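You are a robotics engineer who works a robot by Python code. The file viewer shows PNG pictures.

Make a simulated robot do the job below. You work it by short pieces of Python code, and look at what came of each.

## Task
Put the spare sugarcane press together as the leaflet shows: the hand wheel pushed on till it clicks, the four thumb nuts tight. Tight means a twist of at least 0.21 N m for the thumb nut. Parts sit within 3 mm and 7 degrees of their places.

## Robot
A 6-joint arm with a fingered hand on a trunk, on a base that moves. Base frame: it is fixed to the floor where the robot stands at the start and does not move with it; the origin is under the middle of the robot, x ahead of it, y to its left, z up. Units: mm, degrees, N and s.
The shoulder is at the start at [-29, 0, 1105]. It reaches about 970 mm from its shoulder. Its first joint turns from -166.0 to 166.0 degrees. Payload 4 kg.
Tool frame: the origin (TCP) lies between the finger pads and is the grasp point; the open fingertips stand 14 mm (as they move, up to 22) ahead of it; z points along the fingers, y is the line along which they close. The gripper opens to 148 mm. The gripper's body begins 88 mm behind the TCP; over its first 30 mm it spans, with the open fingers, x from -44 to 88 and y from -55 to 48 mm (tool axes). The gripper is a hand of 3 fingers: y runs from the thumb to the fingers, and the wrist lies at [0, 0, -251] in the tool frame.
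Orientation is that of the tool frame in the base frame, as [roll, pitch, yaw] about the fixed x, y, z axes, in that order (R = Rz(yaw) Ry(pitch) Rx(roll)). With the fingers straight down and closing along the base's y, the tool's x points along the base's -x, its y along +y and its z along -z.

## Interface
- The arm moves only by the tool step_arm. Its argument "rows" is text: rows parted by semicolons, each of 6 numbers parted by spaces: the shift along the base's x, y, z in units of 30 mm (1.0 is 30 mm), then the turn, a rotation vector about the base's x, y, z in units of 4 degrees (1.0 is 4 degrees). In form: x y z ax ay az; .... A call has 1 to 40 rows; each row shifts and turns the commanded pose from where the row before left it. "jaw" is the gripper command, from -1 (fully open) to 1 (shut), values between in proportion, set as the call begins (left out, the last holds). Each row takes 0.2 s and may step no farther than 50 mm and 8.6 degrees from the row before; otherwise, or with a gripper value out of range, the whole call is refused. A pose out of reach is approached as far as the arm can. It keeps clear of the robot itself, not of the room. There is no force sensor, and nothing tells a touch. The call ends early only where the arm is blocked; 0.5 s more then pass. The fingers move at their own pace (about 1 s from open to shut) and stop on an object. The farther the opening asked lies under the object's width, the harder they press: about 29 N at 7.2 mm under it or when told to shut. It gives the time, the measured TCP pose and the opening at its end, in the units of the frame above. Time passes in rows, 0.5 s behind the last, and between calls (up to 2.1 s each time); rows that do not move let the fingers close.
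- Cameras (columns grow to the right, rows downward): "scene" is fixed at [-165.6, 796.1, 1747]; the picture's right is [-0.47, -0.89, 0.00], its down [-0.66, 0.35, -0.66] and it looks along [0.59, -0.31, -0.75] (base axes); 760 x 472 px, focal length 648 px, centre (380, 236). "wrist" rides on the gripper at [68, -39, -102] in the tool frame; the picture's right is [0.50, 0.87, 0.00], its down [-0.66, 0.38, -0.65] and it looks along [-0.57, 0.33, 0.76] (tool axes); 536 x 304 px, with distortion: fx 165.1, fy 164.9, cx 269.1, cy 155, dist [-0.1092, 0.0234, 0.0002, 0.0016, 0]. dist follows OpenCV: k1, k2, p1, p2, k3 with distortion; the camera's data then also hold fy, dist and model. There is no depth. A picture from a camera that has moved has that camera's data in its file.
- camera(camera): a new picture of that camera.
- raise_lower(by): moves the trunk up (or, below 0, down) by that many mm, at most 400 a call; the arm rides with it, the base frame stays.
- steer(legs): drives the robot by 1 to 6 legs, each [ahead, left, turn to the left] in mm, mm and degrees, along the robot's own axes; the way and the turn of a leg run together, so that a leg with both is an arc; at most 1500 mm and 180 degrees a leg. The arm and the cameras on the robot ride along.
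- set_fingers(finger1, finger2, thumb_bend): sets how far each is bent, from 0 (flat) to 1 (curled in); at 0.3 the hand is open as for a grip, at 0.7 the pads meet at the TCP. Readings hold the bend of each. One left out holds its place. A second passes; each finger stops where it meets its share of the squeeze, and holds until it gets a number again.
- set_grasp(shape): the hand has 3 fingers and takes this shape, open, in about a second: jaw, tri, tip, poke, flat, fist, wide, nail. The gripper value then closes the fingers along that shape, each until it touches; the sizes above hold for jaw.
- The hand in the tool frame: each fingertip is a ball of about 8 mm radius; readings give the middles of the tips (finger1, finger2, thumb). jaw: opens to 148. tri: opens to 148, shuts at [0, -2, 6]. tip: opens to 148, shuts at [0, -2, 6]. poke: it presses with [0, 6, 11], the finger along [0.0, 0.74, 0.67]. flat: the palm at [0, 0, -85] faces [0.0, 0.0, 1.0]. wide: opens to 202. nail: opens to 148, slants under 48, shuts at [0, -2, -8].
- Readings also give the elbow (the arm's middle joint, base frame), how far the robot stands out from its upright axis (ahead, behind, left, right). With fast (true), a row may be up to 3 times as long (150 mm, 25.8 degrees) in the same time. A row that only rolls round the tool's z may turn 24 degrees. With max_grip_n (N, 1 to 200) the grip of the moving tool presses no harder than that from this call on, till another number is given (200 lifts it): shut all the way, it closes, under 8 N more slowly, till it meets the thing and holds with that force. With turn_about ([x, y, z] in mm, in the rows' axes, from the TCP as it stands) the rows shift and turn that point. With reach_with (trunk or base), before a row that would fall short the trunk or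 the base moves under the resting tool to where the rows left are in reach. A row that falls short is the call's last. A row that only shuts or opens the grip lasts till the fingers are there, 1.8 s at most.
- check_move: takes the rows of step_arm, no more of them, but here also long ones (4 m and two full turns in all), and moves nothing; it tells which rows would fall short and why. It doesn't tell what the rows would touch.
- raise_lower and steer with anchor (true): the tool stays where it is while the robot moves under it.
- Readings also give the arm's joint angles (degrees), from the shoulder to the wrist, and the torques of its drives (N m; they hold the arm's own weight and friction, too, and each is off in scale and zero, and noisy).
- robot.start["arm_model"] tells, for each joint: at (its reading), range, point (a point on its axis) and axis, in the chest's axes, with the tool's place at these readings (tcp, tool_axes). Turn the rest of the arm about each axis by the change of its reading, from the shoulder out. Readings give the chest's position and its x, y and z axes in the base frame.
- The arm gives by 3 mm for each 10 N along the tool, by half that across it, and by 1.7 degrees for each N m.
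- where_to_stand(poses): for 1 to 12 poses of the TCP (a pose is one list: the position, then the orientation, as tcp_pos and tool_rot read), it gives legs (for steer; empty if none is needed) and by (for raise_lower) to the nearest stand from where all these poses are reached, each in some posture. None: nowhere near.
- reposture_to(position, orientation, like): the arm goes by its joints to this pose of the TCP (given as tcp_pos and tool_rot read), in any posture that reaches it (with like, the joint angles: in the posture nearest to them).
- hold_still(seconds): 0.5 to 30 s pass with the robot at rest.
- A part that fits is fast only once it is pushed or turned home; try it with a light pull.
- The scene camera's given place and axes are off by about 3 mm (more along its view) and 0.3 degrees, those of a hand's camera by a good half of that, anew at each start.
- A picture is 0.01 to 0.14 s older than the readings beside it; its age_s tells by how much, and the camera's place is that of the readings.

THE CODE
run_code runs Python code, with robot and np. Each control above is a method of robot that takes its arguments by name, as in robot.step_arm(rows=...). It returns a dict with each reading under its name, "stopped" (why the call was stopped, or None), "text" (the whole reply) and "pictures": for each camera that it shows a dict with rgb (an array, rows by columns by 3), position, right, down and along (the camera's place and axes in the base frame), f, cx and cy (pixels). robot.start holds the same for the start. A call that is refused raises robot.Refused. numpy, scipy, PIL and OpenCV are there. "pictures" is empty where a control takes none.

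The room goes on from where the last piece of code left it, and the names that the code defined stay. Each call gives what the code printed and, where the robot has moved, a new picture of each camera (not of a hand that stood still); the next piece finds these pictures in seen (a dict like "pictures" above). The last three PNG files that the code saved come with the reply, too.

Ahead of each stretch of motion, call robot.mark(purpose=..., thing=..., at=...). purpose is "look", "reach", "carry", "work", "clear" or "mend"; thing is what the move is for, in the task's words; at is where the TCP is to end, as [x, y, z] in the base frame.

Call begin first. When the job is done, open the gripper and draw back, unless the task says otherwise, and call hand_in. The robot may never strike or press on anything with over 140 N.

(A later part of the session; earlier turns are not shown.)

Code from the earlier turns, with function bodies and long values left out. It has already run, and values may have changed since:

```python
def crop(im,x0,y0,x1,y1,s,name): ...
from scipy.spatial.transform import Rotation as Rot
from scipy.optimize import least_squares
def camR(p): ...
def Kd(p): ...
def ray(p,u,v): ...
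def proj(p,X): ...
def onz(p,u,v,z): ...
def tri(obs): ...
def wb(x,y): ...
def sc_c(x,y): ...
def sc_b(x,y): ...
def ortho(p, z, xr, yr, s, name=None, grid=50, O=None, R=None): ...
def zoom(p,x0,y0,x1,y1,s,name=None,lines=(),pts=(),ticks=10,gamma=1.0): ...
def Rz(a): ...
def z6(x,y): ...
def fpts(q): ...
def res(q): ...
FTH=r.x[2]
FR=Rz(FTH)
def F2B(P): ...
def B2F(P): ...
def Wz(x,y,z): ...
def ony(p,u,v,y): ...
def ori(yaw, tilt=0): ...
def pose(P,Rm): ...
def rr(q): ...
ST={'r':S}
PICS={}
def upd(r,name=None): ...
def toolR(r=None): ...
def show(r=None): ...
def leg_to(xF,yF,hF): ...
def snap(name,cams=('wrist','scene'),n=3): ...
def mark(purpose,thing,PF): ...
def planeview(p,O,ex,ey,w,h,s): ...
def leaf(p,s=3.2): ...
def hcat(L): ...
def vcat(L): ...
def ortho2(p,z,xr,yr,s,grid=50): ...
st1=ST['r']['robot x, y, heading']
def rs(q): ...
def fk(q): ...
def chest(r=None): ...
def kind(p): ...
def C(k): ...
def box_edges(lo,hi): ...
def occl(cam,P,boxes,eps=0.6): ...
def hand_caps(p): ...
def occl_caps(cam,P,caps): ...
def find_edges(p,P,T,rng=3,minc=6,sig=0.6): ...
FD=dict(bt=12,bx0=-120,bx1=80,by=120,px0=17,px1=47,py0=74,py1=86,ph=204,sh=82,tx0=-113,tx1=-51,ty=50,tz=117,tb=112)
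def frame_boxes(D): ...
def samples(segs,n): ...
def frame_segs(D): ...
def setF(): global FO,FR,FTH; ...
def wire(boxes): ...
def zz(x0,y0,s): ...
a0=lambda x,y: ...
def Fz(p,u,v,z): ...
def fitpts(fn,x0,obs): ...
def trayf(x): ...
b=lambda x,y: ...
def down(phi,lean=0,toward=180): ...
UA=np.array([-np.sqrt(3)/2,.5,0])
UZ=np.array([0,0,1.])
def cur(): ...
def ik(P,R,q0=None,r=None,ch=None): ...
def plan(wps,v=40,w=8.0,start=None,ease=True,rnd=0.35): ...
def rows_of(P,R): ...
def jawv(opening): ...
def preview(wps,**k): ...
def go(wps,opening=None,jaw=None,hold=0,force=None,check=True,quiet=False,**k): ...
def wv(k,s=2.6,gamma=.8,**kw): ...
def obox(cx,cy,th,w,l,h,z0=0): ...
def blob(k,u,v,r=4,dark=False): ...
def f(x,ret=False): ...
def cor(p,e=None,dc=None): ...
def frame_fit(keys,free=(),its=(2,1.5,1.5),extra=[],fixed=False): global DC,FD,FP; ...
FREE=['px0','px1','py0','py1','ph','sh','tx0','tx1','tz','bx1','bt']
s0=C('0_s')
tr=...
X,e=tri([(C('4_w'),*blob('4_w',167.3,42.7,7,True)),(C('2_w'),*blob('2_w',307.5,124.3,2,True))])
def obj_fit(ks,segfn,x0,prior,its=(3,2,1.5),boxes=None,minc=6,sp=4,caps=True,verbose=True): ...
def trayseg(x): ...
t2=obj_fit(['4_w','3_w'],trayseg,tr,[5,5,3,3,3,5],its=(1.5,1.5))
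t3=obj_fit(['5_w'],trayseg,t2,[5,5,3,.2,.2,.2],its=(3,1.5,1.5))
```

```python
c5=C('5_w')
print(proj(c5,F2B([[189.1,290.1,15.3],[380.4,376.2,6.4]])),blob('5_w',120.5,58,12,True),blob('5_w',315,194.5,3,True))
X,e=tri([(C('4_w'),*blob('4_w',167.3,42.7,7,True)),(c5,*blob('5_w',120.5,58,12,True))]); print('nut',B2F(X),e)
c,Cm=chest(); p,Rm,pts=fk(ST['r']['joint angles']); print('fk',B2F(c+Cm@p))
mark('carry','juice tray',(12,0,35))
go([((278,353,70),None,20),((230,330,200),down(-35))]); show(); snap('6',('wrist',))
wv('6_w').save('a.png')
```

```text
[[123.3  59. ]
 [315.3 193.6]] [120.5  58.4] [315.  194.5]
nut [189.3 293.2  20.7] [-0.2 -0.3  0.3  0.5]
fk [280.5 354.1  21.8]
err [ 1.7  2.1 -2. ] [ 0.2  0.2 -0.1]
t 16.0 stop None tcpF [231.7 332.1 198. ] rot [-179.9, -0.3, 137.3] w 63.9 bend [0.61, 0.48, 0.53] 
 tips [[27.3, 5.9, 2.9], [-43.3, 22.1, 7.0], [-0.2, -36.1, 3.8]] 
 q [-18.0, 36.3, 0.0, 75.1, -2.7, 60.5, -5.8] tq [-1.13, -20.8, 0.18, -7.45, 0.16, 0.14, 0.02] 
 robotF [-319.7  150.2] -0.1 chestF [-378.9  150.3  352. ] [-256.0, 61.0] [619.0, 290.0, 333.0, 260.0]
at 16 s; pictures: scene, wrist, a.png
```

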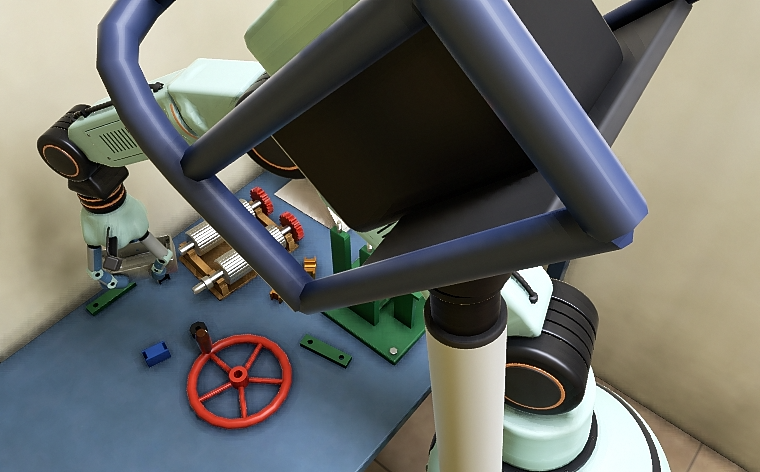

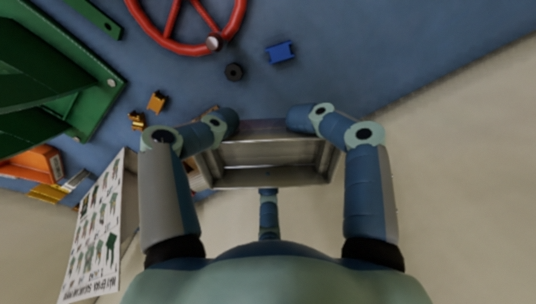

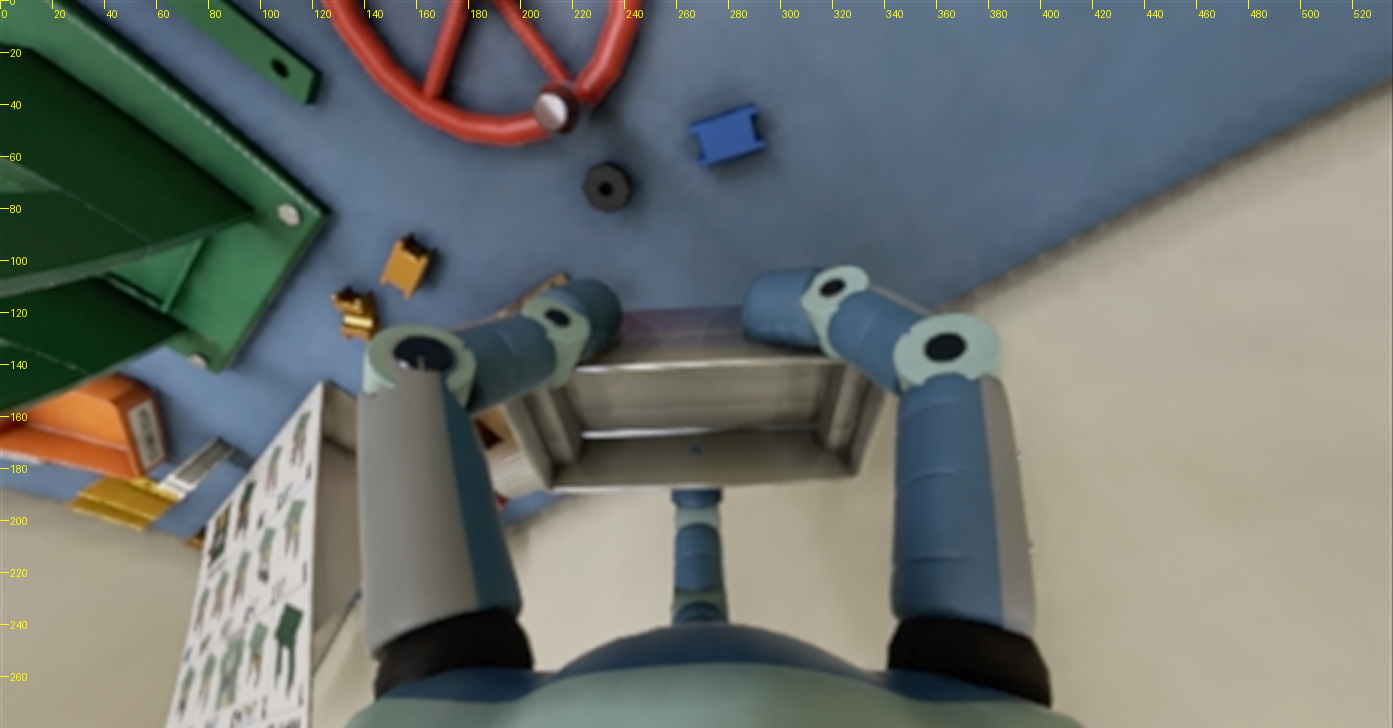

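```python
def robcam(st):
    c=dict(C('0_s')); R=Rz(st[2]); c['position']=R.T@(c['position']-[st[0],st[1],0])
    for k in('right','down','along'): c[k]=R.T@c[k]
    return c
st2=ST['r']['robot x, y, heading']
HEAD=[]
for n,u1,u2 in [('A',(712,218),(303,308)),('B',(650,82),(185,162)),('pole',(722,232),(425,312))]:
    X,e=tri([(robcam(st1),*u1),(robcam(st2),*u2)]); print(n,X,e); HEAD.append(X)
c2=robcam(st2); 
for uv in [(97,60),(135,3)]:
    d=ray(c2,*uv); HEAD.append(c2['position']+d*(HEAD[1][1]-c2['position'][1])/d[1]); print(HEAD[-1])
for xF,yF in [(-453,-27),(-400,-100),(-350,-130),(-330,-200),(-300,-285),(-420,-200)]:
    T=F2B([xF,yF,0]); print(xF,yF,proj(robcam([T[0],T[1],FTH]),HEAD).round().tolist())
def pose6(x): return Rot.from_euler('xyz',x[3:6],degrees=True).as_matrix(),np.array(x[:3])
def tray6(x):
    R,t=pose6(x); w,l,h=59,115.6,25.8; P=np.array([[w,l,2*h],[w,-l,2*h],[-w,-l,2*h],[-w,l,2*h],[-w,l*.4,0],[-w,-l*.4,0]])*.5@R.T+t
    return [(P[i],P[(i+1)%4]) for i in range(4)]+[(P[4],P[5])]
def picpose(k):
    p=PICS[k]; return B2F(p['tcp']),FR.T@Rot.from_euler('xyz',p['rot'],degrees=True).as_matrix()
P6,R6=picpose('6_w')
x=obj_fit(['6_w'],tray6,np.r_[P6+Rz(-35)@[15,-2,-21],0,0,-33],[5,5,5,3,3,3],its=(4,3,2,1.5),caps=False)
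zoom(C('6_w'),170,90,370,210,6,'a.png',lines=[F2B(np.array(s)) for s in tray6(x)],gamma=.7)
```

```text
A [  -2.3  313.  1495.9] [-0.2 -0.9  0.2  1. ]
B [  51.1  320.9 1562.4] [-0.1 -0.8  0.2  0.9]
pole [ -12.3  224.6 1409.2] [ 1.4  4.2 -1.2 -4.7]
[  97.6  320.9 1592.5]
[  52.8  320.9 1634. ]
-453 -27 [[725.0, 229.0], [664.0, 91.0], [735.0, 246.0], [591.0, -1.0], [722.0, -62.0]]
-400 -100 [[683.0, 120.0], [628.0, -6.0], [701.0, 158.0], [567.0, -83.0], [668.0, -146.0]]
-350 -130 [[629.0, 67.0], [574.0, -51.0], [656.0, 113.0], [518.0, -122.0], [602.0, -184.0]]
-330 -200 [[645.0, 15.0], [598.0, -95.0], [668.0, 67.0], [547.0, -160.0], [626.0, -219.0]]
-300 -285 [[655.0, -39.0], [614.0, -141.0], [674.0, 17.0], [569.0, -198.0], [640.0, -255.0]]
-420 -200 [[770.0, 60.0], [728.0, -57.0], [770.0, 107.0], [674.0, -127.0], [778.0, -188.0]]
fit [244.45 321.77 177.37   0.82   0.74 -32.77] [(79, 0.5)]
at 16 s; pictures: a.png
```

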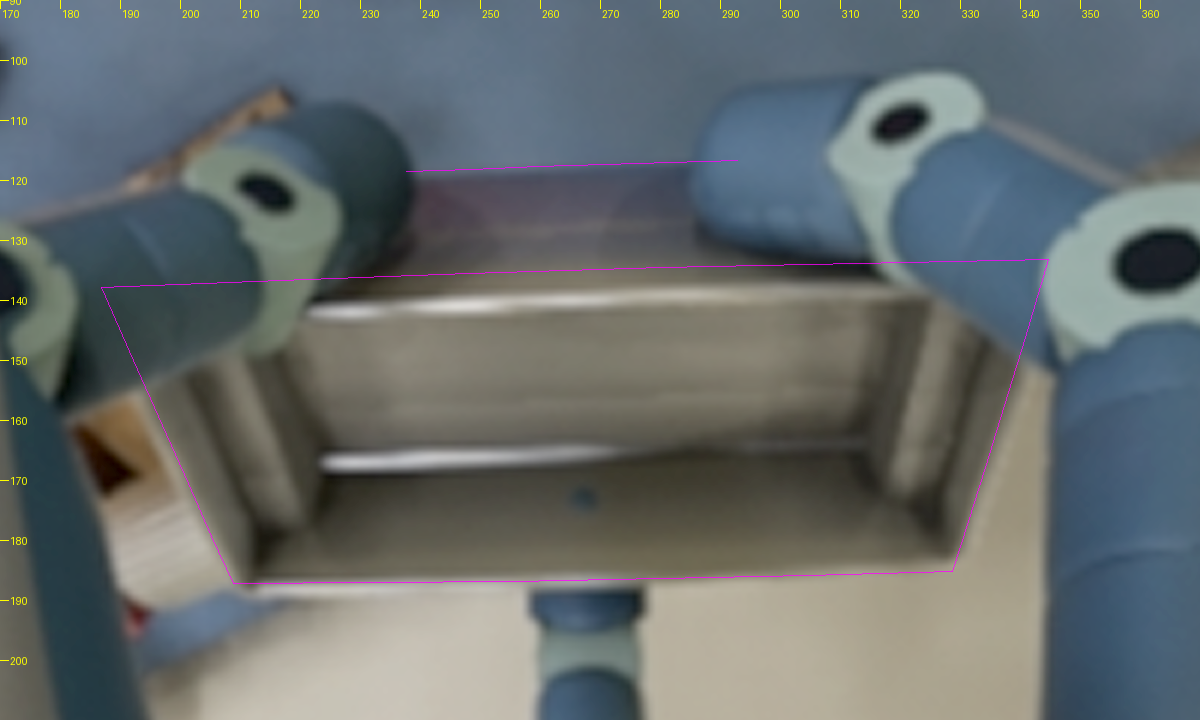

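```python
def inhand(k,R,t):
    P,Rt=picpose(k); return Rt.T@R,Rt.T@(np.array(t)-P)
def tool_for(held,R,t):
    Rh,th=held; Rt=R@Rh.T; return np.array(t,float)-Rt@th,Rt
held=inhand('6_w',Rz(-32.8),[244.4,321.8,177.2])
r=upd(robot.steer(legs=[leg_to(-340,-120,0)])); show()
Pt,Rt=tool_for(held,Rz(-180),(14,0,150)); print(Pt)
wps=[((150,30,290),down(-95)),((30,0,300),down(-175)),((Pt[0],Pt[1],260),Rt),(Pt,Rt,25)]
preview(wps)
```

```text
t 18.8 stop None tcpF [211.2  64.7 198.8] rot [-179.9, -0.4, 137.7] w 62.7 bend [0.63, 0.47, 0.54] 
 tips [[22.9, 8.6, 1.5], [-45.7, 21.6, 6.0], [0.0, -33.7, 4.4]] 
 q [-18.0, 36.3, 0.0, 75.1, -2.7, 60.5, -5.9] tq [-1.87, -21.37, 0.26, -7.22, 0.06, 0.03, 0.06] 
 robotF [-338.9 -119. ] 0.5 chestF [-397.4 -121.   350.4] [-256.0, 61.0] [619.0, 290.0, 331.0, 260.0]
[ 30.3  -1.7 170.8]
25 rows; qmin [-18.    3.6   0.   75.1  -4.6  36.2  -5.9] qmax [-17.1  36.2   0.  121.1  -2.6  63.6 143.3] end [-17.1  14.3   0.  121.1  -4.6  36.2 143.3] err 0.0
at 19 s; pictures: scene, wrist
```

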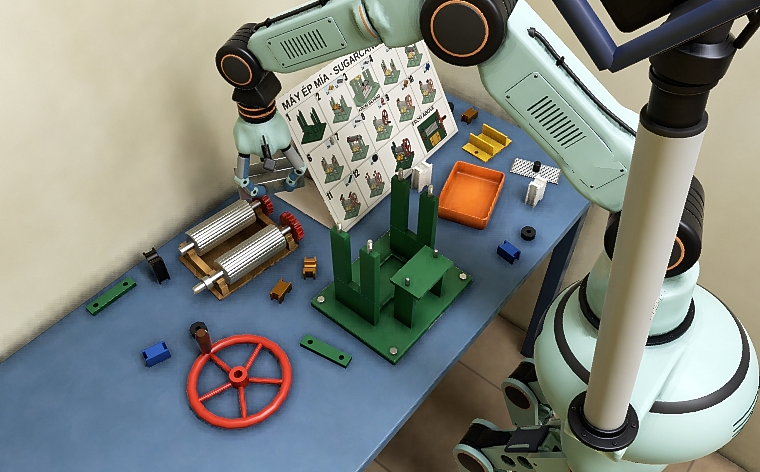

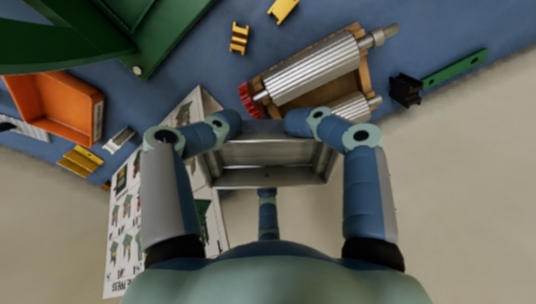

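```python
snap('7',('scene',))
Pt,Rt=tool_for(held,Rz(-180),(14,0,215)); 
go([((150,30,290),down(-95)),((40,0,295),down(-175)),(Pt,Rt,25)]); show(); snap('8')
def heldbox(k,held,lo,hi):
    P,Rt=picpose(k); R=Rt@held[0]; t=P+Rt@held[1]
    c=np.array([[a,b,c] for a in(lo[0],hi[0]) for b in(lo[1],hi[1]) for c in(lo[2],hi[2])])@R.T+t
    return (c.min(0),c.max(0))
def held_now(k,held):
    P,Rt=picpose(k); return np.r_[P+Rt@held[1],Rot.from_matrix(Rt@held[0]).as_euler('xyz',degrees=True)]
PICS['8_w']['occ']=[heldbox('8_w',held,(-33,-61,0),(33,61,27))]
x=obj_fit(['8_w'],tray6,held_now('8_w',held),[5,5,1,1,1,3],its=(5,3,2,1.5),caps=False)
wv('8_w',lines=wire(frame_boxes(FD))+[F2B(np.array(s)) for s in tray6(x)]).save('a.png')
```

```text
err [-0.3 -0.4 -0.9] [-0.1  0.4  0.2]
t 23.6 stop None tcpF [ 30.   -2.1 234.9] rot [179.8, 0.0, -9.7] w 62.7 bend [0.64, 0.48, 0.53] 
 tips [[24.0, 2.9, 0.8], [-44.1, 22.1, 6.6], [0.0, -35.0, 4.1]] 
 q [-17.5, 7.6, 0.0, 117.7, -3.7, 46.7, 142.2] tq [-0.7, -13.05, 0.16, -6.29, 0.15, 0.0, -0.02] 
 robotF [-338.9 -118.6] 0.5 chestF [-398.6 -119.6  350.2] [-256.0, 61.0] [478.0, 290.0, 333.0, 260.0]
fit [  12.55    0.92  213.09   -0.76    2.56 -178.87] [(74, 0.14)]
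at 24 s; pictures: scene, wrist, a.png
```

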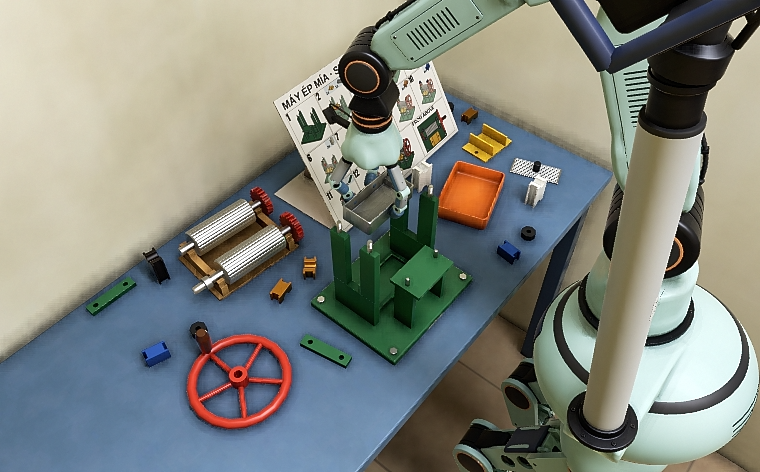

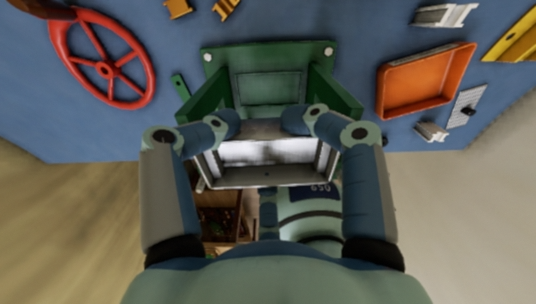

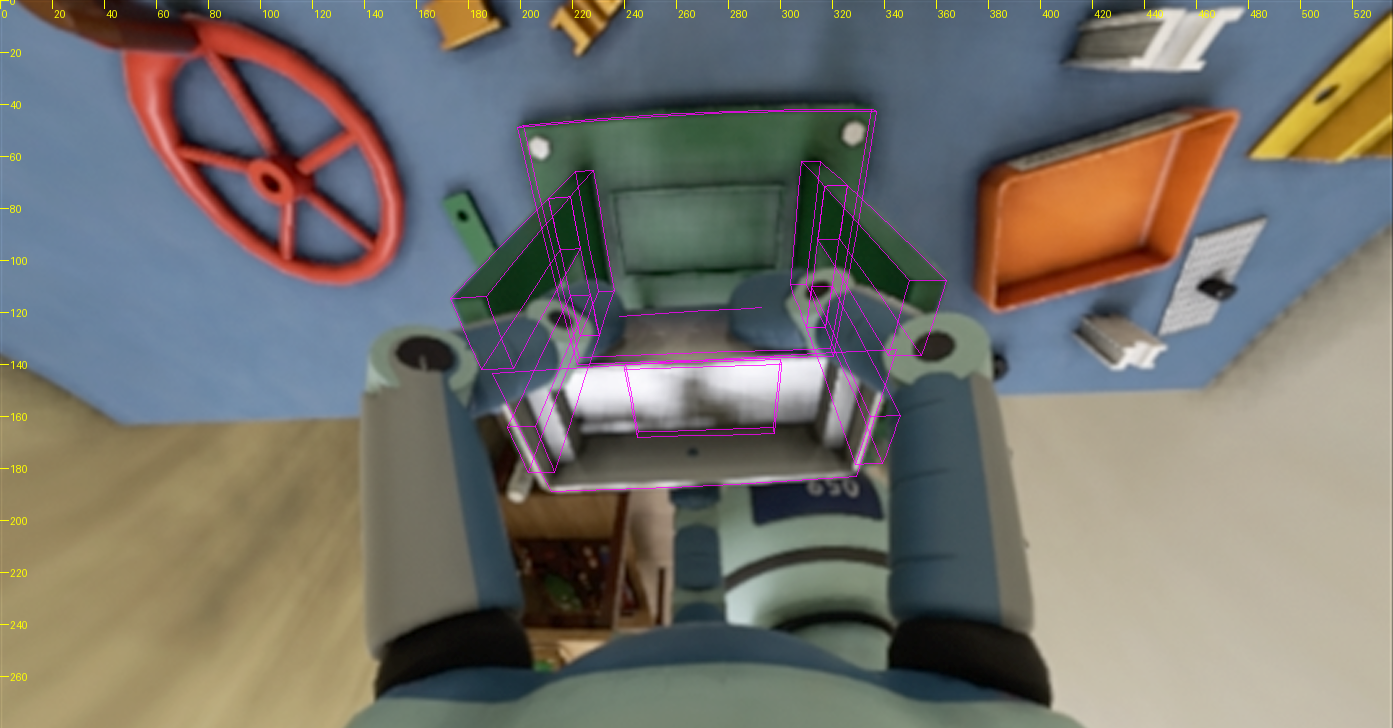

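```python
frame_fit(['0_s','1_w','2_w','3_w','8_w'],free=FREE,its=(2,1.5))
x=obj_fit(['8_w'],tray6,held_now('8_w',held),[5,5,1,1,1,3],its=(5,3,2,1.5),caps=False)
held=inhand('8_w',*pose6(np.r_[x[:3],0,0,x[5]]))
P1,R1=tool_for(held,Rz(-180),(11,0,55)); P2,R2=tool_for(held,Rz(-180),(0,0,23))
go([(P1,R1,28),(P2,R2,12)]); show(); snap('9')
x=obj_fit(['9_w'],tray6,held_now('9_w',held),[5,5,1,1,1,3],its=(4,3,2,1.5),caps=False)
rim=[F2B([[31,61,16],[31,-61,16],[-31,-61,16],[-31,61,16],[31,61,16]])]
wv('9_w',lines=wire(frame_boxes(FD))+[(F2B(np.array(s)),(0,255,255)) for s in tray6(x)]+[(rim[0],(255,255,0))],gamma=.6).save('a.png')
zoom(C('9_s'),320,200,460,340,7,'b.png',gamma=.6,lines=[(F2B(np.array(s)),(0,255,255)) for s in tray6(x)])
```

```text
rms [('0_s', 413, 0.13), ('1_w', 360, 0.34), ('2_w', 135, 0.24), ('3_w', 212, 0.27), ('8_w', 192, 0.18)]
FP [476.88 439.29 760.01  22.42] w [-0.41 -0.79 -0.9  -0.15 -0.07 -0.12] s [ 0.39  0.91  0.08  0.18 -0.37 -0.02] [-0.04 -0.33 -0.03] 
 {'bt': 11.1, 'bx0': -120.0, 'bx1': 77.6, 'by': 120.0, 'px0': 15.72, 'px1': 46.92, 'py0': 72.71, 'py1': 85.59, 'ph': 203.62, 'sh': 79.63, 'tx0': -112.42, 'tx1': -50.69, 'ty': 50.0, 'tz': 116.4, 'tb': 112.0}
[[-0.04 -0.01 -0.09 -0.12 -0.04 -0.08]
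 [-0.05  0.06  0.04  0.17  0.07  0.12]
 [ 0.03 -0.07 -0.06 -0.06 -0.03  0.01]
 [ 0.02 -0.04  0.04 -0.07 -0.04 -0.11]]
fit [  12.31    0.67  211.1    -0.59    2.63 -178.93] [(74, 0.14)]
err [0.5 0.2 0.7] [ 0.2 -0.2  0.2]
t 26.2 stop None tcpF [17.9 -3.1 45.5] rot [-179.9, 0.0, -10.6] w 62.5 bend [0.64, 0.48, 0.53] 
 tips [[23.3, 3.6, 1.3], [-45.4, 21.9, 7.8], [0.1, -34.2, 4.5]] 
 q [-16.5, 30.3, 0.0, 123.9, -7.9, 17.6, 147.2] tq [-0.85, -16.68, 0.2, -3.2, 0.17, 0.02, -0.01] 
 robotF [-339.1 -118.7] 0.5 chestF [-398.8 -119.7  348.2] [-256.0, 61.0] [467.0, 290.0, 333.0, 260.0]
fit [   1.54    1.52   22.62   -0.39    3.   -180.77] [(70, 0.12)]
at 26 s; pictures: scene, wrist, a.png, b.png
```

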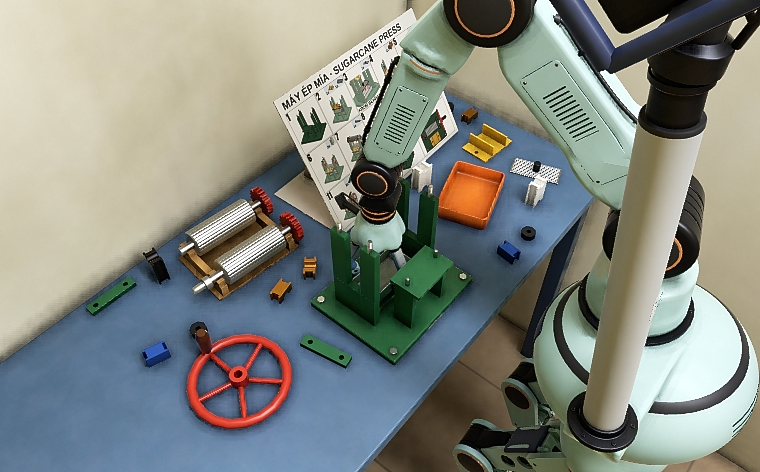

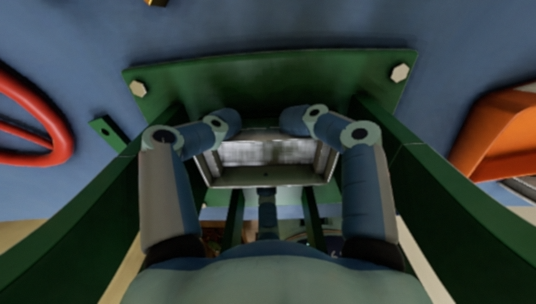

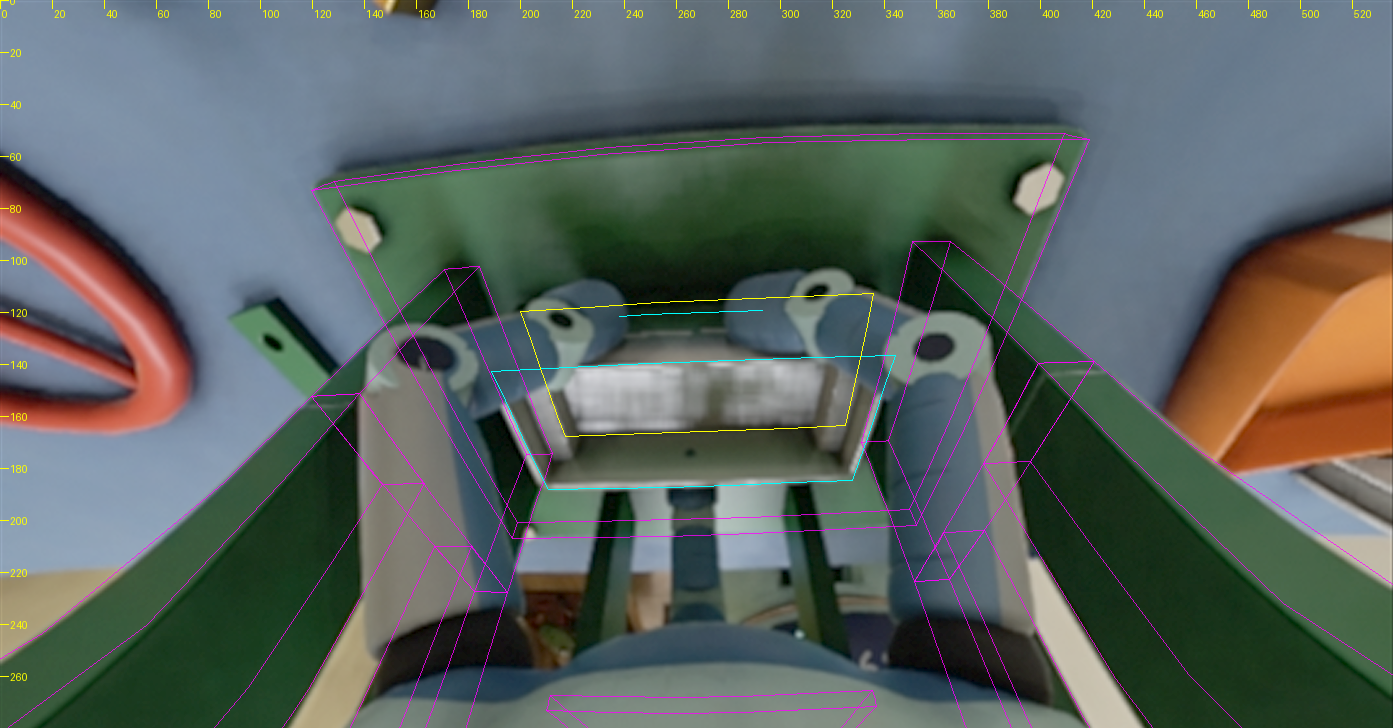

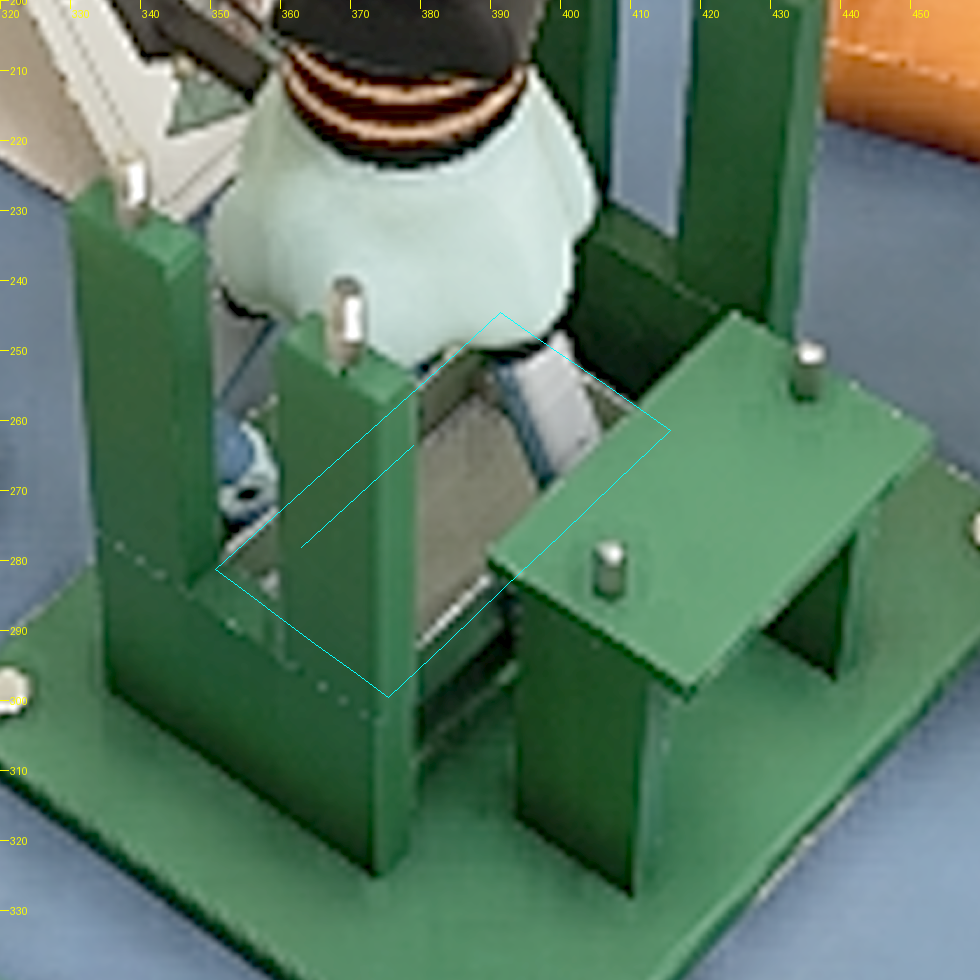

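```python
for k in('9_w',): PICS[k]['occ']=[heldbox(k,held,(-33,-61,0),(33,61,27))]
frame_fit(['9_w'],its=(5,3,2,1.5),fixed=True)
frame_fit(['0_s','1_w','2_w','3_w','8_w','9_w'],free=FREE+['by','bx0'],its=(2,1.5))
def tray7(x):
    R,t=pose6(x); w,l,h=x[6],115.6,25.8; P=np.array([[w,l,2*h],[w,-l,2*h],[-w,-l,2*h],[-w,l,2*h],[-w,l*.4,0],[-w,-l*.4,0]])*.5@R.T+t
    return [(P[i],P[(i+1)%4]) for i in range(4)]+[(P[4],P[5])]
x8=obj_fit(['8_w','8_s'],tray7,np.r_[held_now('8_w',held),58],[5,5,3,3,3,3,2],its=(3,2,1.5),caps=False)
x=obj_fit(['9_w'],tray7,np.r_[held_now('9_w',inhand('8_w',*pose6(x8))),x8[6]],[3,3,.3,.5,.5,3,.1],its=(3,2,1.5),caps=False)
print(cur()[0],PICS['9_w']['e'])
rim=[F2B([[31,61,16],[31,-61,16],[-31,-61,16],[-31,61,16],[31,61,16]])]
hcat([zoom(C('8_s'),330,160,420,245,8,gamma=.7,lines=[(F2B(np.array(s)),(0,255,255)) for s in tray7(x8)]),zoom(C('8_w'),225,55,315,120,8,gamma=.6,lines=rim)]).save('a.png')
```

```text
rms [('9_w', 118, 0.52)]
[[ 0.18 -0.09 -0.29  0.04 -0.03 -0.01]]
rms [('0_s', 411, 0.13), ('1_w', 360, 0.35), ('2_w', 139, 0.22), ('3_w', 217, 0.32), ('8_w', 193, 0.23), ('9_w', 114, 0.28)]
FP [476.74 439.3  758.43  22.43] w [-0.23 -0.94 -1.04 -0.13 -0.07 -0.16] s [ 0.38  0.7   0.31  0.22 -0.38 -0.  ] [-0.02 -0.23  0.07] 
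 {'bt': 11.45, 'bx0': -119.79, 'bx1': 77.37, 'by': 119.7, 'px0': 15.59, 'px1': 46.99, 'py0': 72.68, 'py1': 85.72, 'ph': 204.59, 'sh': 80.47, 'tx0': -112.5, 'tx1': -50.73, 'ty': 50.0, 'tz': 117.33, 'tb': 112.0}
[[-0.03 -0.03 -0.08 -0.16 -0.03 -0.04]
 [-0.06  0.07  0.05  0.17  0.08  0.09]
 [ 0.04 -0.07 -0.08 -0.07 -0.04  0.01]
 [-0.03 -0.09  0.15 -0.04 -0.   -0.1 ]
 [ 0.07  0.06 -0.11  0.03 -0.04 -0.05]]
fit [  12.85    0.48  213.22   -2.03    1.29 -180.45   56.99] [(76, 0.26), (87, 0.29)]
fit [  3.07   1.73  25.89  -1.7    1.96 177.63  56.96] [(72, 0.22)]
[18.  -3.2 47.1] [ 0.1  0.1 -0.1  0.  -0.  -0. ]
at 26 s; pictures: a.png
```

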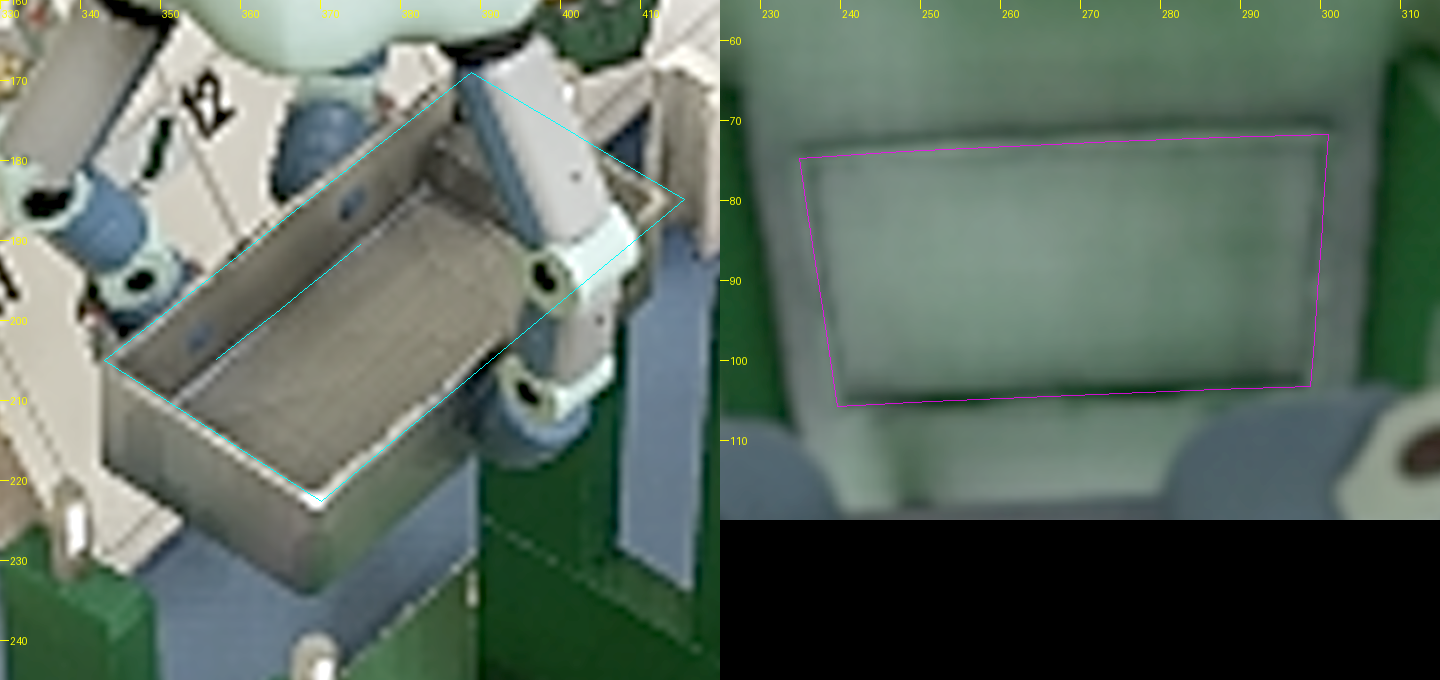

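```python
held=inhand('9_w',Rz(-180.8),[1.9,1.5,24.3])
P1,R1=tool_for(held,Rz(-180),(0,0,21)); P2,R2=tool_for(held,Rz(-180),(0,0,11))
go([(P1,R1,4),(P2,R2,5)],rnd=0.1); show(); snap('10')
x=obj_fit(['10_w'],tray6,held_now('10_w',held),[3,3,3,2,2,3],its=(3,2,1.5),caps=False)
hcat([zoom(C('10_w'),170,90,370,210,4,gamma=.6,lines=[(F2B(np.array(s)),(0,255,255)) for s in tray6([0,0,11.5,0,0,180])]),zoom(C('10_s'),345,240,420,320,7,gamma=.6,lines=[(F2B(np.array(s)),(0,255,255)) for s in tray6([0,0,11.5,0,0,180])])]).save('a.png')
```

```text
err [1.  1.8 6.5] [ 0.3  0.7 -0.8]
t 27.6 stop None tcpF [17.1 -2.6 40.3] rot [-180.0, 0.8, -10.6] w 61.9 bend [0.64, 0.48, 0.53] 
 tips [[24.6, 2.8, 0.7], [-44.4, 23.9, 5.9], [-0.2, -33.6, 2.9]] 
 q [-16.3, 31.4, 0.0, 123.6, -5.9, 17.4, 145.1] tq [-1.52, -10.75, 0.17, -2.04, 0.02, -0.41, -0.16] 
 robotF [-339.  -118.7] 0.5 chestF [-396.9 -120.3  350.2] [-256.0, 61.0] [465.0, 290.0, 332.0, 260.0]
fit [  3.39   2.07  20.09  -1.47  -0.56 179.81] [(69, 0.3)]
at 28 s; pictures: scene, wrist, a.png
```

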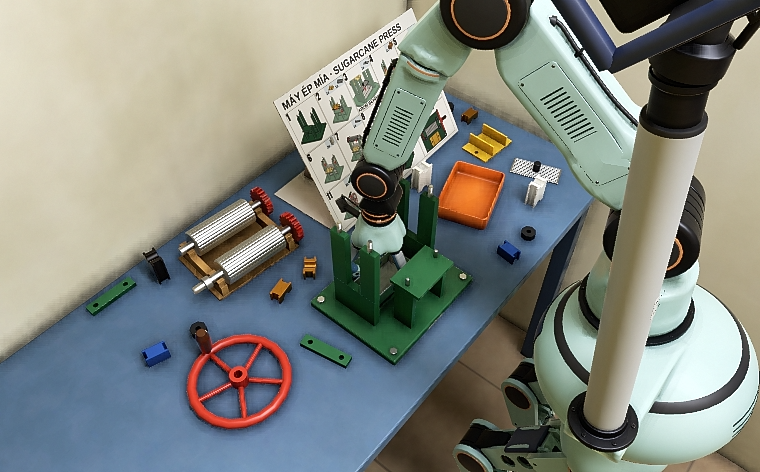

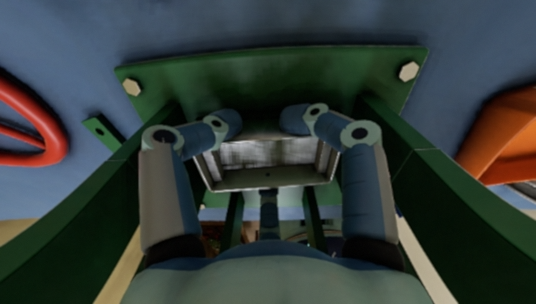

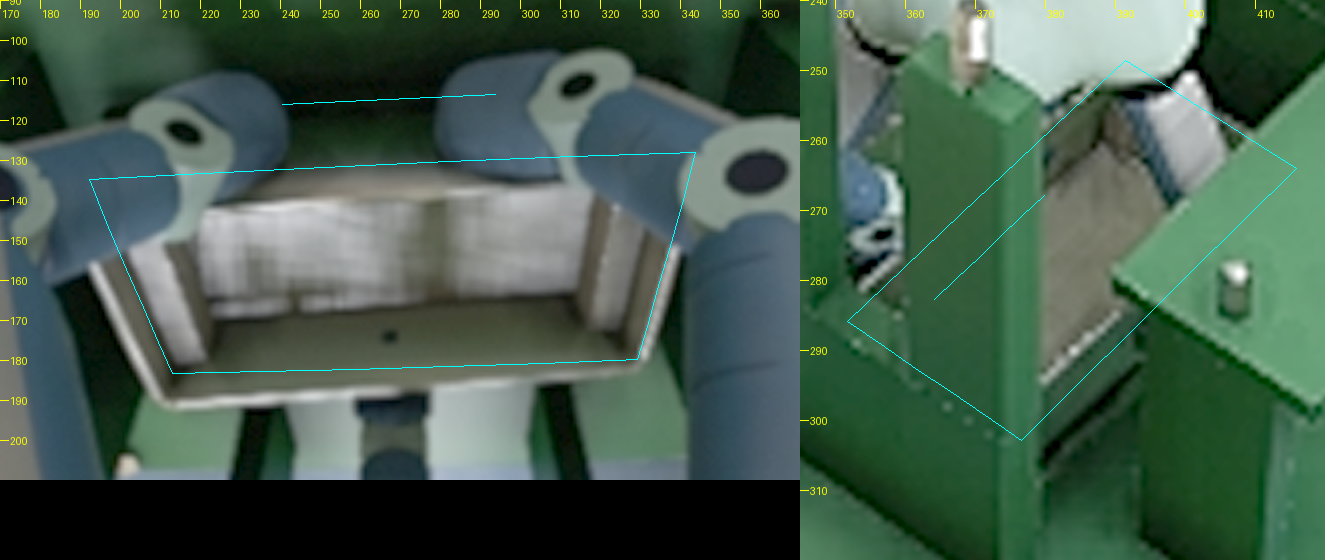

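```python
print(robot.check_move(rows='0 0 0 0 0 0')['text'])
print(np.array(ST['r']['tcp_pos'])+np.array(ST['r']['fingertips'])@toolR().T)
PICS['10_w']['occ']=[heldbox('10_w',held,(-33,-61,0),(33,61,27))]
frame_fit(['10_w'],its=(4,3,2,1.5),fixed=True)
x=obj_fit(['10_w'],tray7,np.r_[held_now('10_w',held),57.5],[3,3,3,3,3,3,.5],its=(4,3,2,1.5),caps=False)
def rimf(x):
    w,l,h,t=x; return np.array([[w,-l,11.5],[w,-l,h],[w+t,-l-t,h],[w,-25,h],[0,-l,h]])
s0=C('0_s'); 
for z in(15,17,19): print(z,Fz(s0,*b(1011,132),z),Fz(s0,*b(1008,118),z))
print(Fz(s0,*b(1011,147),11.5),Fz(s0,*b(903,628),11.5),Fz(s0,*b(1015,522),11.5))
hcat([zoom(C('10_w'),110,30,430,220,2.6,gamma=.6,lines=wire(frame_boxes(FD))+[(F2B(np.array(s)),(0,255,255)) for s in tray7(x)],ticks=20),zoom(s0,372,245,412,315,8,gamma=.5,lines=[F2B([[30.5,59,z],[30.5,-59,z],[-30.5,-59,z],[-30.5,59,z]]) for z in(11.5,16.5)])]).save('a.png')
```

```text
every row is in reach
fingertips at the last pose, as now bent (base frame): [[517.0, 435.0, 792.0], [446.0, 427.0, 787.0], [499.0, 476.0, 790.0]]
[[517.3 436.1 797.7]
 [445.5 428.1 793.4]
 [499.5 476.5 795.8]]
rms [('10_w', 112, 0.32)]
[[-0.12 -0.18 -0.56  0.06  0.06  0.13]]
fit [ -0.08   1.32  18.55  -1.3    1.05 180.4   57.  ] [(74, 0.27)]
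15 [ 30.9 -61.1  15. ] [ 33.9 -63.7  15. ]
17 [ 29.9 -59.8  17. ] [ 32.9 -62.4  17. ]
19 [ 28.9 -58.5  19. ] [ 31.9 -61.1  19. ]
[ 30.  -60.1  11.5] [-32.1  51.8  11.5] [-33.1  16.8  11.5]
at 28 s; pictures: scene, wrist, a.png
```

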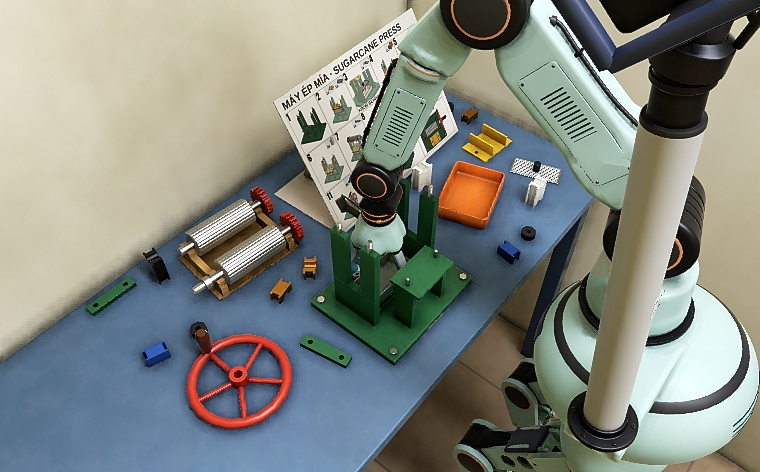

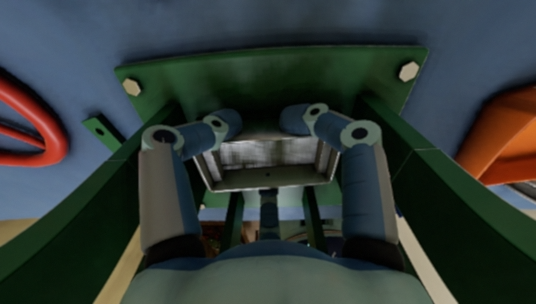

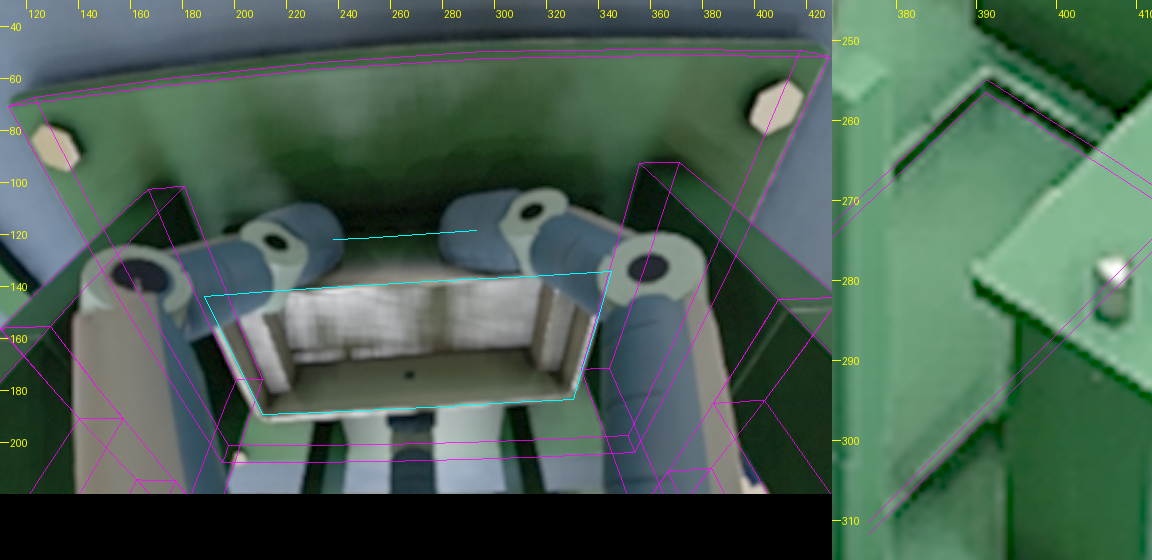

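```python
FD.update(bx1=80,bx0=-120,by=120,bt=12)
frame_fit(['0_s','1_w','2_w','3_w','8_w','9_w','10_w'],free=['px0','px1','py0','py1','ph','sh','tx0','tx1','tz'],its=(2,1.5,1.2))
def line_fit(segfn,x0,prior,obs):
    cams={k:C(k) for k,_,_ in obs}
    def f(x):
        S_=segfn(x); o=[]
        for k,i,uv in obs:
            c=cams[k]; a,b=F2B(np.array(S_[i])); n=np.cross(a-c['position'],b-c['position']); n/=np.linalg.norm(n); o.append(n@ray(c,*uv)*c['f']/.4)
        return np.r_[o,(x-x0)/prior]
    r=least_squares(f,x0,x_scale='jac')
    with np.printoptions(precision=2): print('fit',r.x,r.fun[:len(obs)]*.4)
    return r.x
def trayc(x):
    R,t=pose6(x); w,l,h=x[6],x[7],25.8; P=np.array([[w,l,2*h],[w,-l,2*h],[-w,-l,2*h],[-w,l,2*h]])*.5@R.T+t
    return [(P[i],P[(i+1)%4]) for i in range(4)]
# sides in F axes: 0 back, 1 right, 2 front, 3 left
o=[('10_w',2,(212,190.75)),('10_w',3,(212,190.75)),('10_w',2,(330,182.5)),('10_w',1,(330,182.5)),('10_w',3,(194.25,157.5)),('10_w',1,(339,152.5)),('10_w',0,(222.5,141.2)),('10_w',0,(316.2,135)),('10_s',2,(380,294.3)),('10_s',2,(390.4,285.1)),('10_s',0,(354.3,280.7)),('10_s',0,(358.6,277))]
x=line_fit(trayc,np.array([0,0,17,0,0,0,55.5,113.5]),[5,5,3,3,3,5,1,1],o)
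print(cur()[0])
```

```text
rms [('0_s', 403, 0.12), ('1_w', 343, 0.3), ('2_w', 131, 0.33), ('3_w', 208, 0.27), ('8_w', 174, 0.21), ('9_w', 120, 0.12), ('10_w', 129, 0.18)]
FP [476.82 439.06 757.07  22.45] w [-0.19 -1.43 -1.11 -0.01 -0.   -0.11] s [ 1.48  0.84 -1.49  0.22 -0.32  0.  ] [-0.36 -0.11  0.23] 
 {'bt': 12.0, 'bx0': -120.0, 'bx1': 80.0, 'by': 120.0, 'px0': 15.55, 'px1': 46.95, 'py0': 72.64, 'py1': 85.82, 'ph': 205.42, 'sh': 81.11, 'tx0': -112.59, 'tx1': -50.65, 'ty': 50.0, 'tz': 117.94, 'tb': 112.0}
[[-0.07 -0.14 -0.09 -0.19  0.02 -0.11]
 [-0.06  0.05  0.05  0.09  0.11  0.15]
 [ 0.14 -0.03 -0.04  0.01 -0.07 -0.12]
 [-0.02 -0.15  0.03  0.03 -0.01 -0.09]
 [ 0.03  0.3   0.18 -0.05 -0.1  -0.02]
 [-0.04 -0.13 -0.2   0.09  0.05  0.14]]
fit [  1.12   1.73  20.78   2.24  -0.33   0.79  56.11 113.37] [-0.38  0.53  0.04  0.19 -0.42 -0.14 -0.43  0.22  0.43 -0.22  0.03  0.22]
[17.2 -2.4 41.6]
at 28 s; pictures: none, as the robot has not moved
```

```python
def rel(d=(0,0,0),rv=(0,0,0),n=2,about=None,hold=0,**kw):
    """shift the commanded pose by d (F axes, mm) and turn it by rv (F axes, deg), about an F point"""
    row=' '.join('%.4f'%a for a in np.r_[FR@np.array(d,float)/30/n,FR@np.array(rv,float)/4/n])
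    if about is not None: kw['turn_about']=[float(a) for a in FR@(np.array(about,float)-cur()[0])]
    r=upd(robot.step_arm(rows='; '.join([row]*n+['0 0 0 0 0 0']*hold),**kw))
    if r['stopped']: print('STOPPED',r['text'])
    return r
def brief():
    r=ST['r']; P,R=cur(); print('tcp',P,'phi %.1f'%np.degrees(np.arctan2(*(R@UA)[[1,0]])),'tilt',np.degrees((R@UZ)[:2]).round(1),'w',r['grip_width'],'tq',r['joint torques'],'tips',r['fingertips'])
mark('mend','juice tray',(17,-4,34))
rel((-0.5,-1.2,9),(-1.5,0,-1.2),n=3,about=(1,2,20)); brief(); snap('11')
def trayseg2(x): return trayc(np.r_[x[:6],58,115.5])
x=obj_fit(['11_w'],trayseg2,np.array([0,0,23,0,0,0.]),[3,3,3,2,2,3],its=(3,2,1.5),caps=True)
zoom(C('11_w'),170,90,370,210,5,'a.png',gamma=.6,lines=[(F2B(np.array(s)),(0,255,255)) for s in trayseg2(x)])
```

```text
tcp [16.5 -4.6 44.2] phi 176.5 tilt [ 0.  -1.2] w 62.0 tq [-1.36, -15.55, 0.08, -3.39, 0.27, 0.01, -0.05] tips [[22.5, 1.8, 1.4], [-45.5, 20.8, 6.0], [-0.3, -34.8, 3.8]]
fit [ 1.19 -0.03 24.01  0.43  1.64 -0.67] [(25, 0.27)]
at 29 s; pictures: scene, wrist, a.png
```

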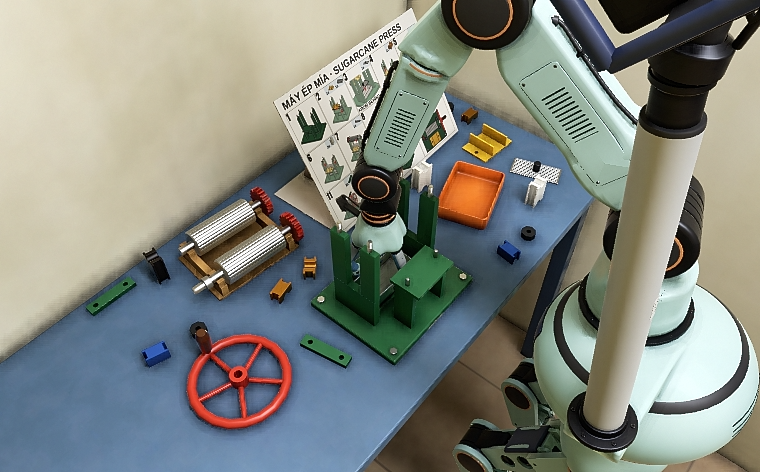

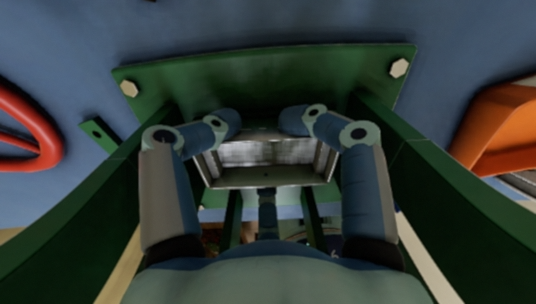

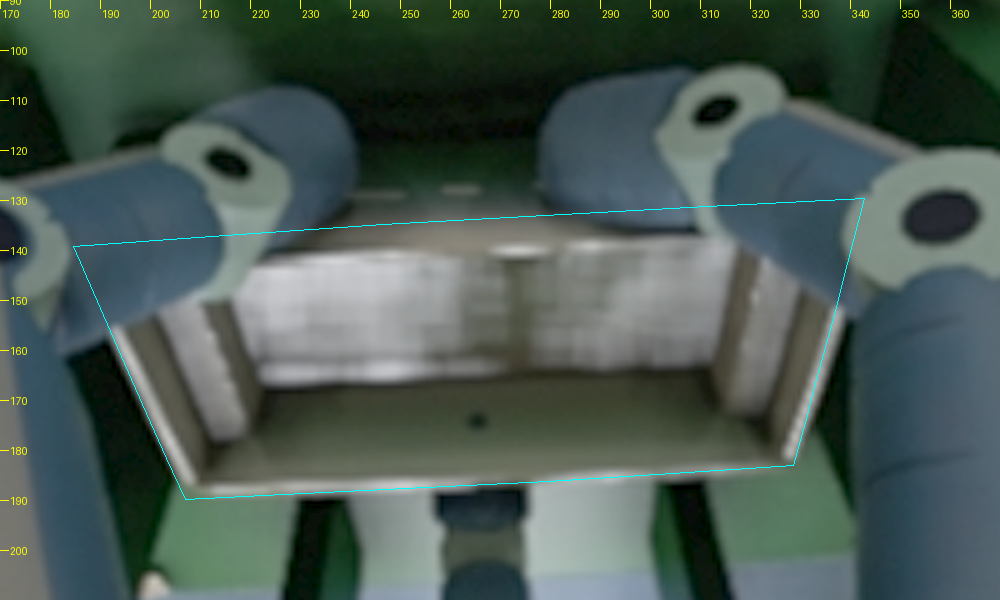

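```python
PICS['11_w']['occ']=[((-33,-61,20),(33,61,52))]
frame_fit(['11_w'],its=(3,2,1.5),fixed=True)
o=[('11_w',2,(209,187.6)),('11_w',3,(209,187.6)),('11_w',2,(327.8,182.5)),('11_w',1,(327.8,182.5)),('11_w',3,(194,156)),('11_w',1,(337,152)),('11_w',0,(224,141.4)),('11_w',0,(308,136.6))]
x=line_fit(trayc,np.array([0,0,23,0,0,0,56,113.4]),[5,5,3,3,3,5,.5,.3],o)
hcat([zoom(C('11_s'),345,240,420,320,9,gamma=.6,lines=[(F2B(np.array(s)),(0,255,255)) for s in trayc(x)]+[F2B([[33,63,z],[33,-63,z],[-33,-63,z],[-33,63,z],[33,63,z]]) for z in(12,)]),zoom(C('11_s'),345,240,420,320,9,gamma=.5)]).save('a.png')
```

```text
rms [('11_w', 131, 0.16)]
[[-0.45  0.09 -0.07 -0.1   0.08 -0.05]]
fit [  1.02  -0.16  23.66  -0.42  -2.16  -0.63  55.67 113.47] [ 0.3  -0.36  0.07 -0.22  0.17  0.07  0.28 -0.08]
at 29 s; pictures: a.png
```

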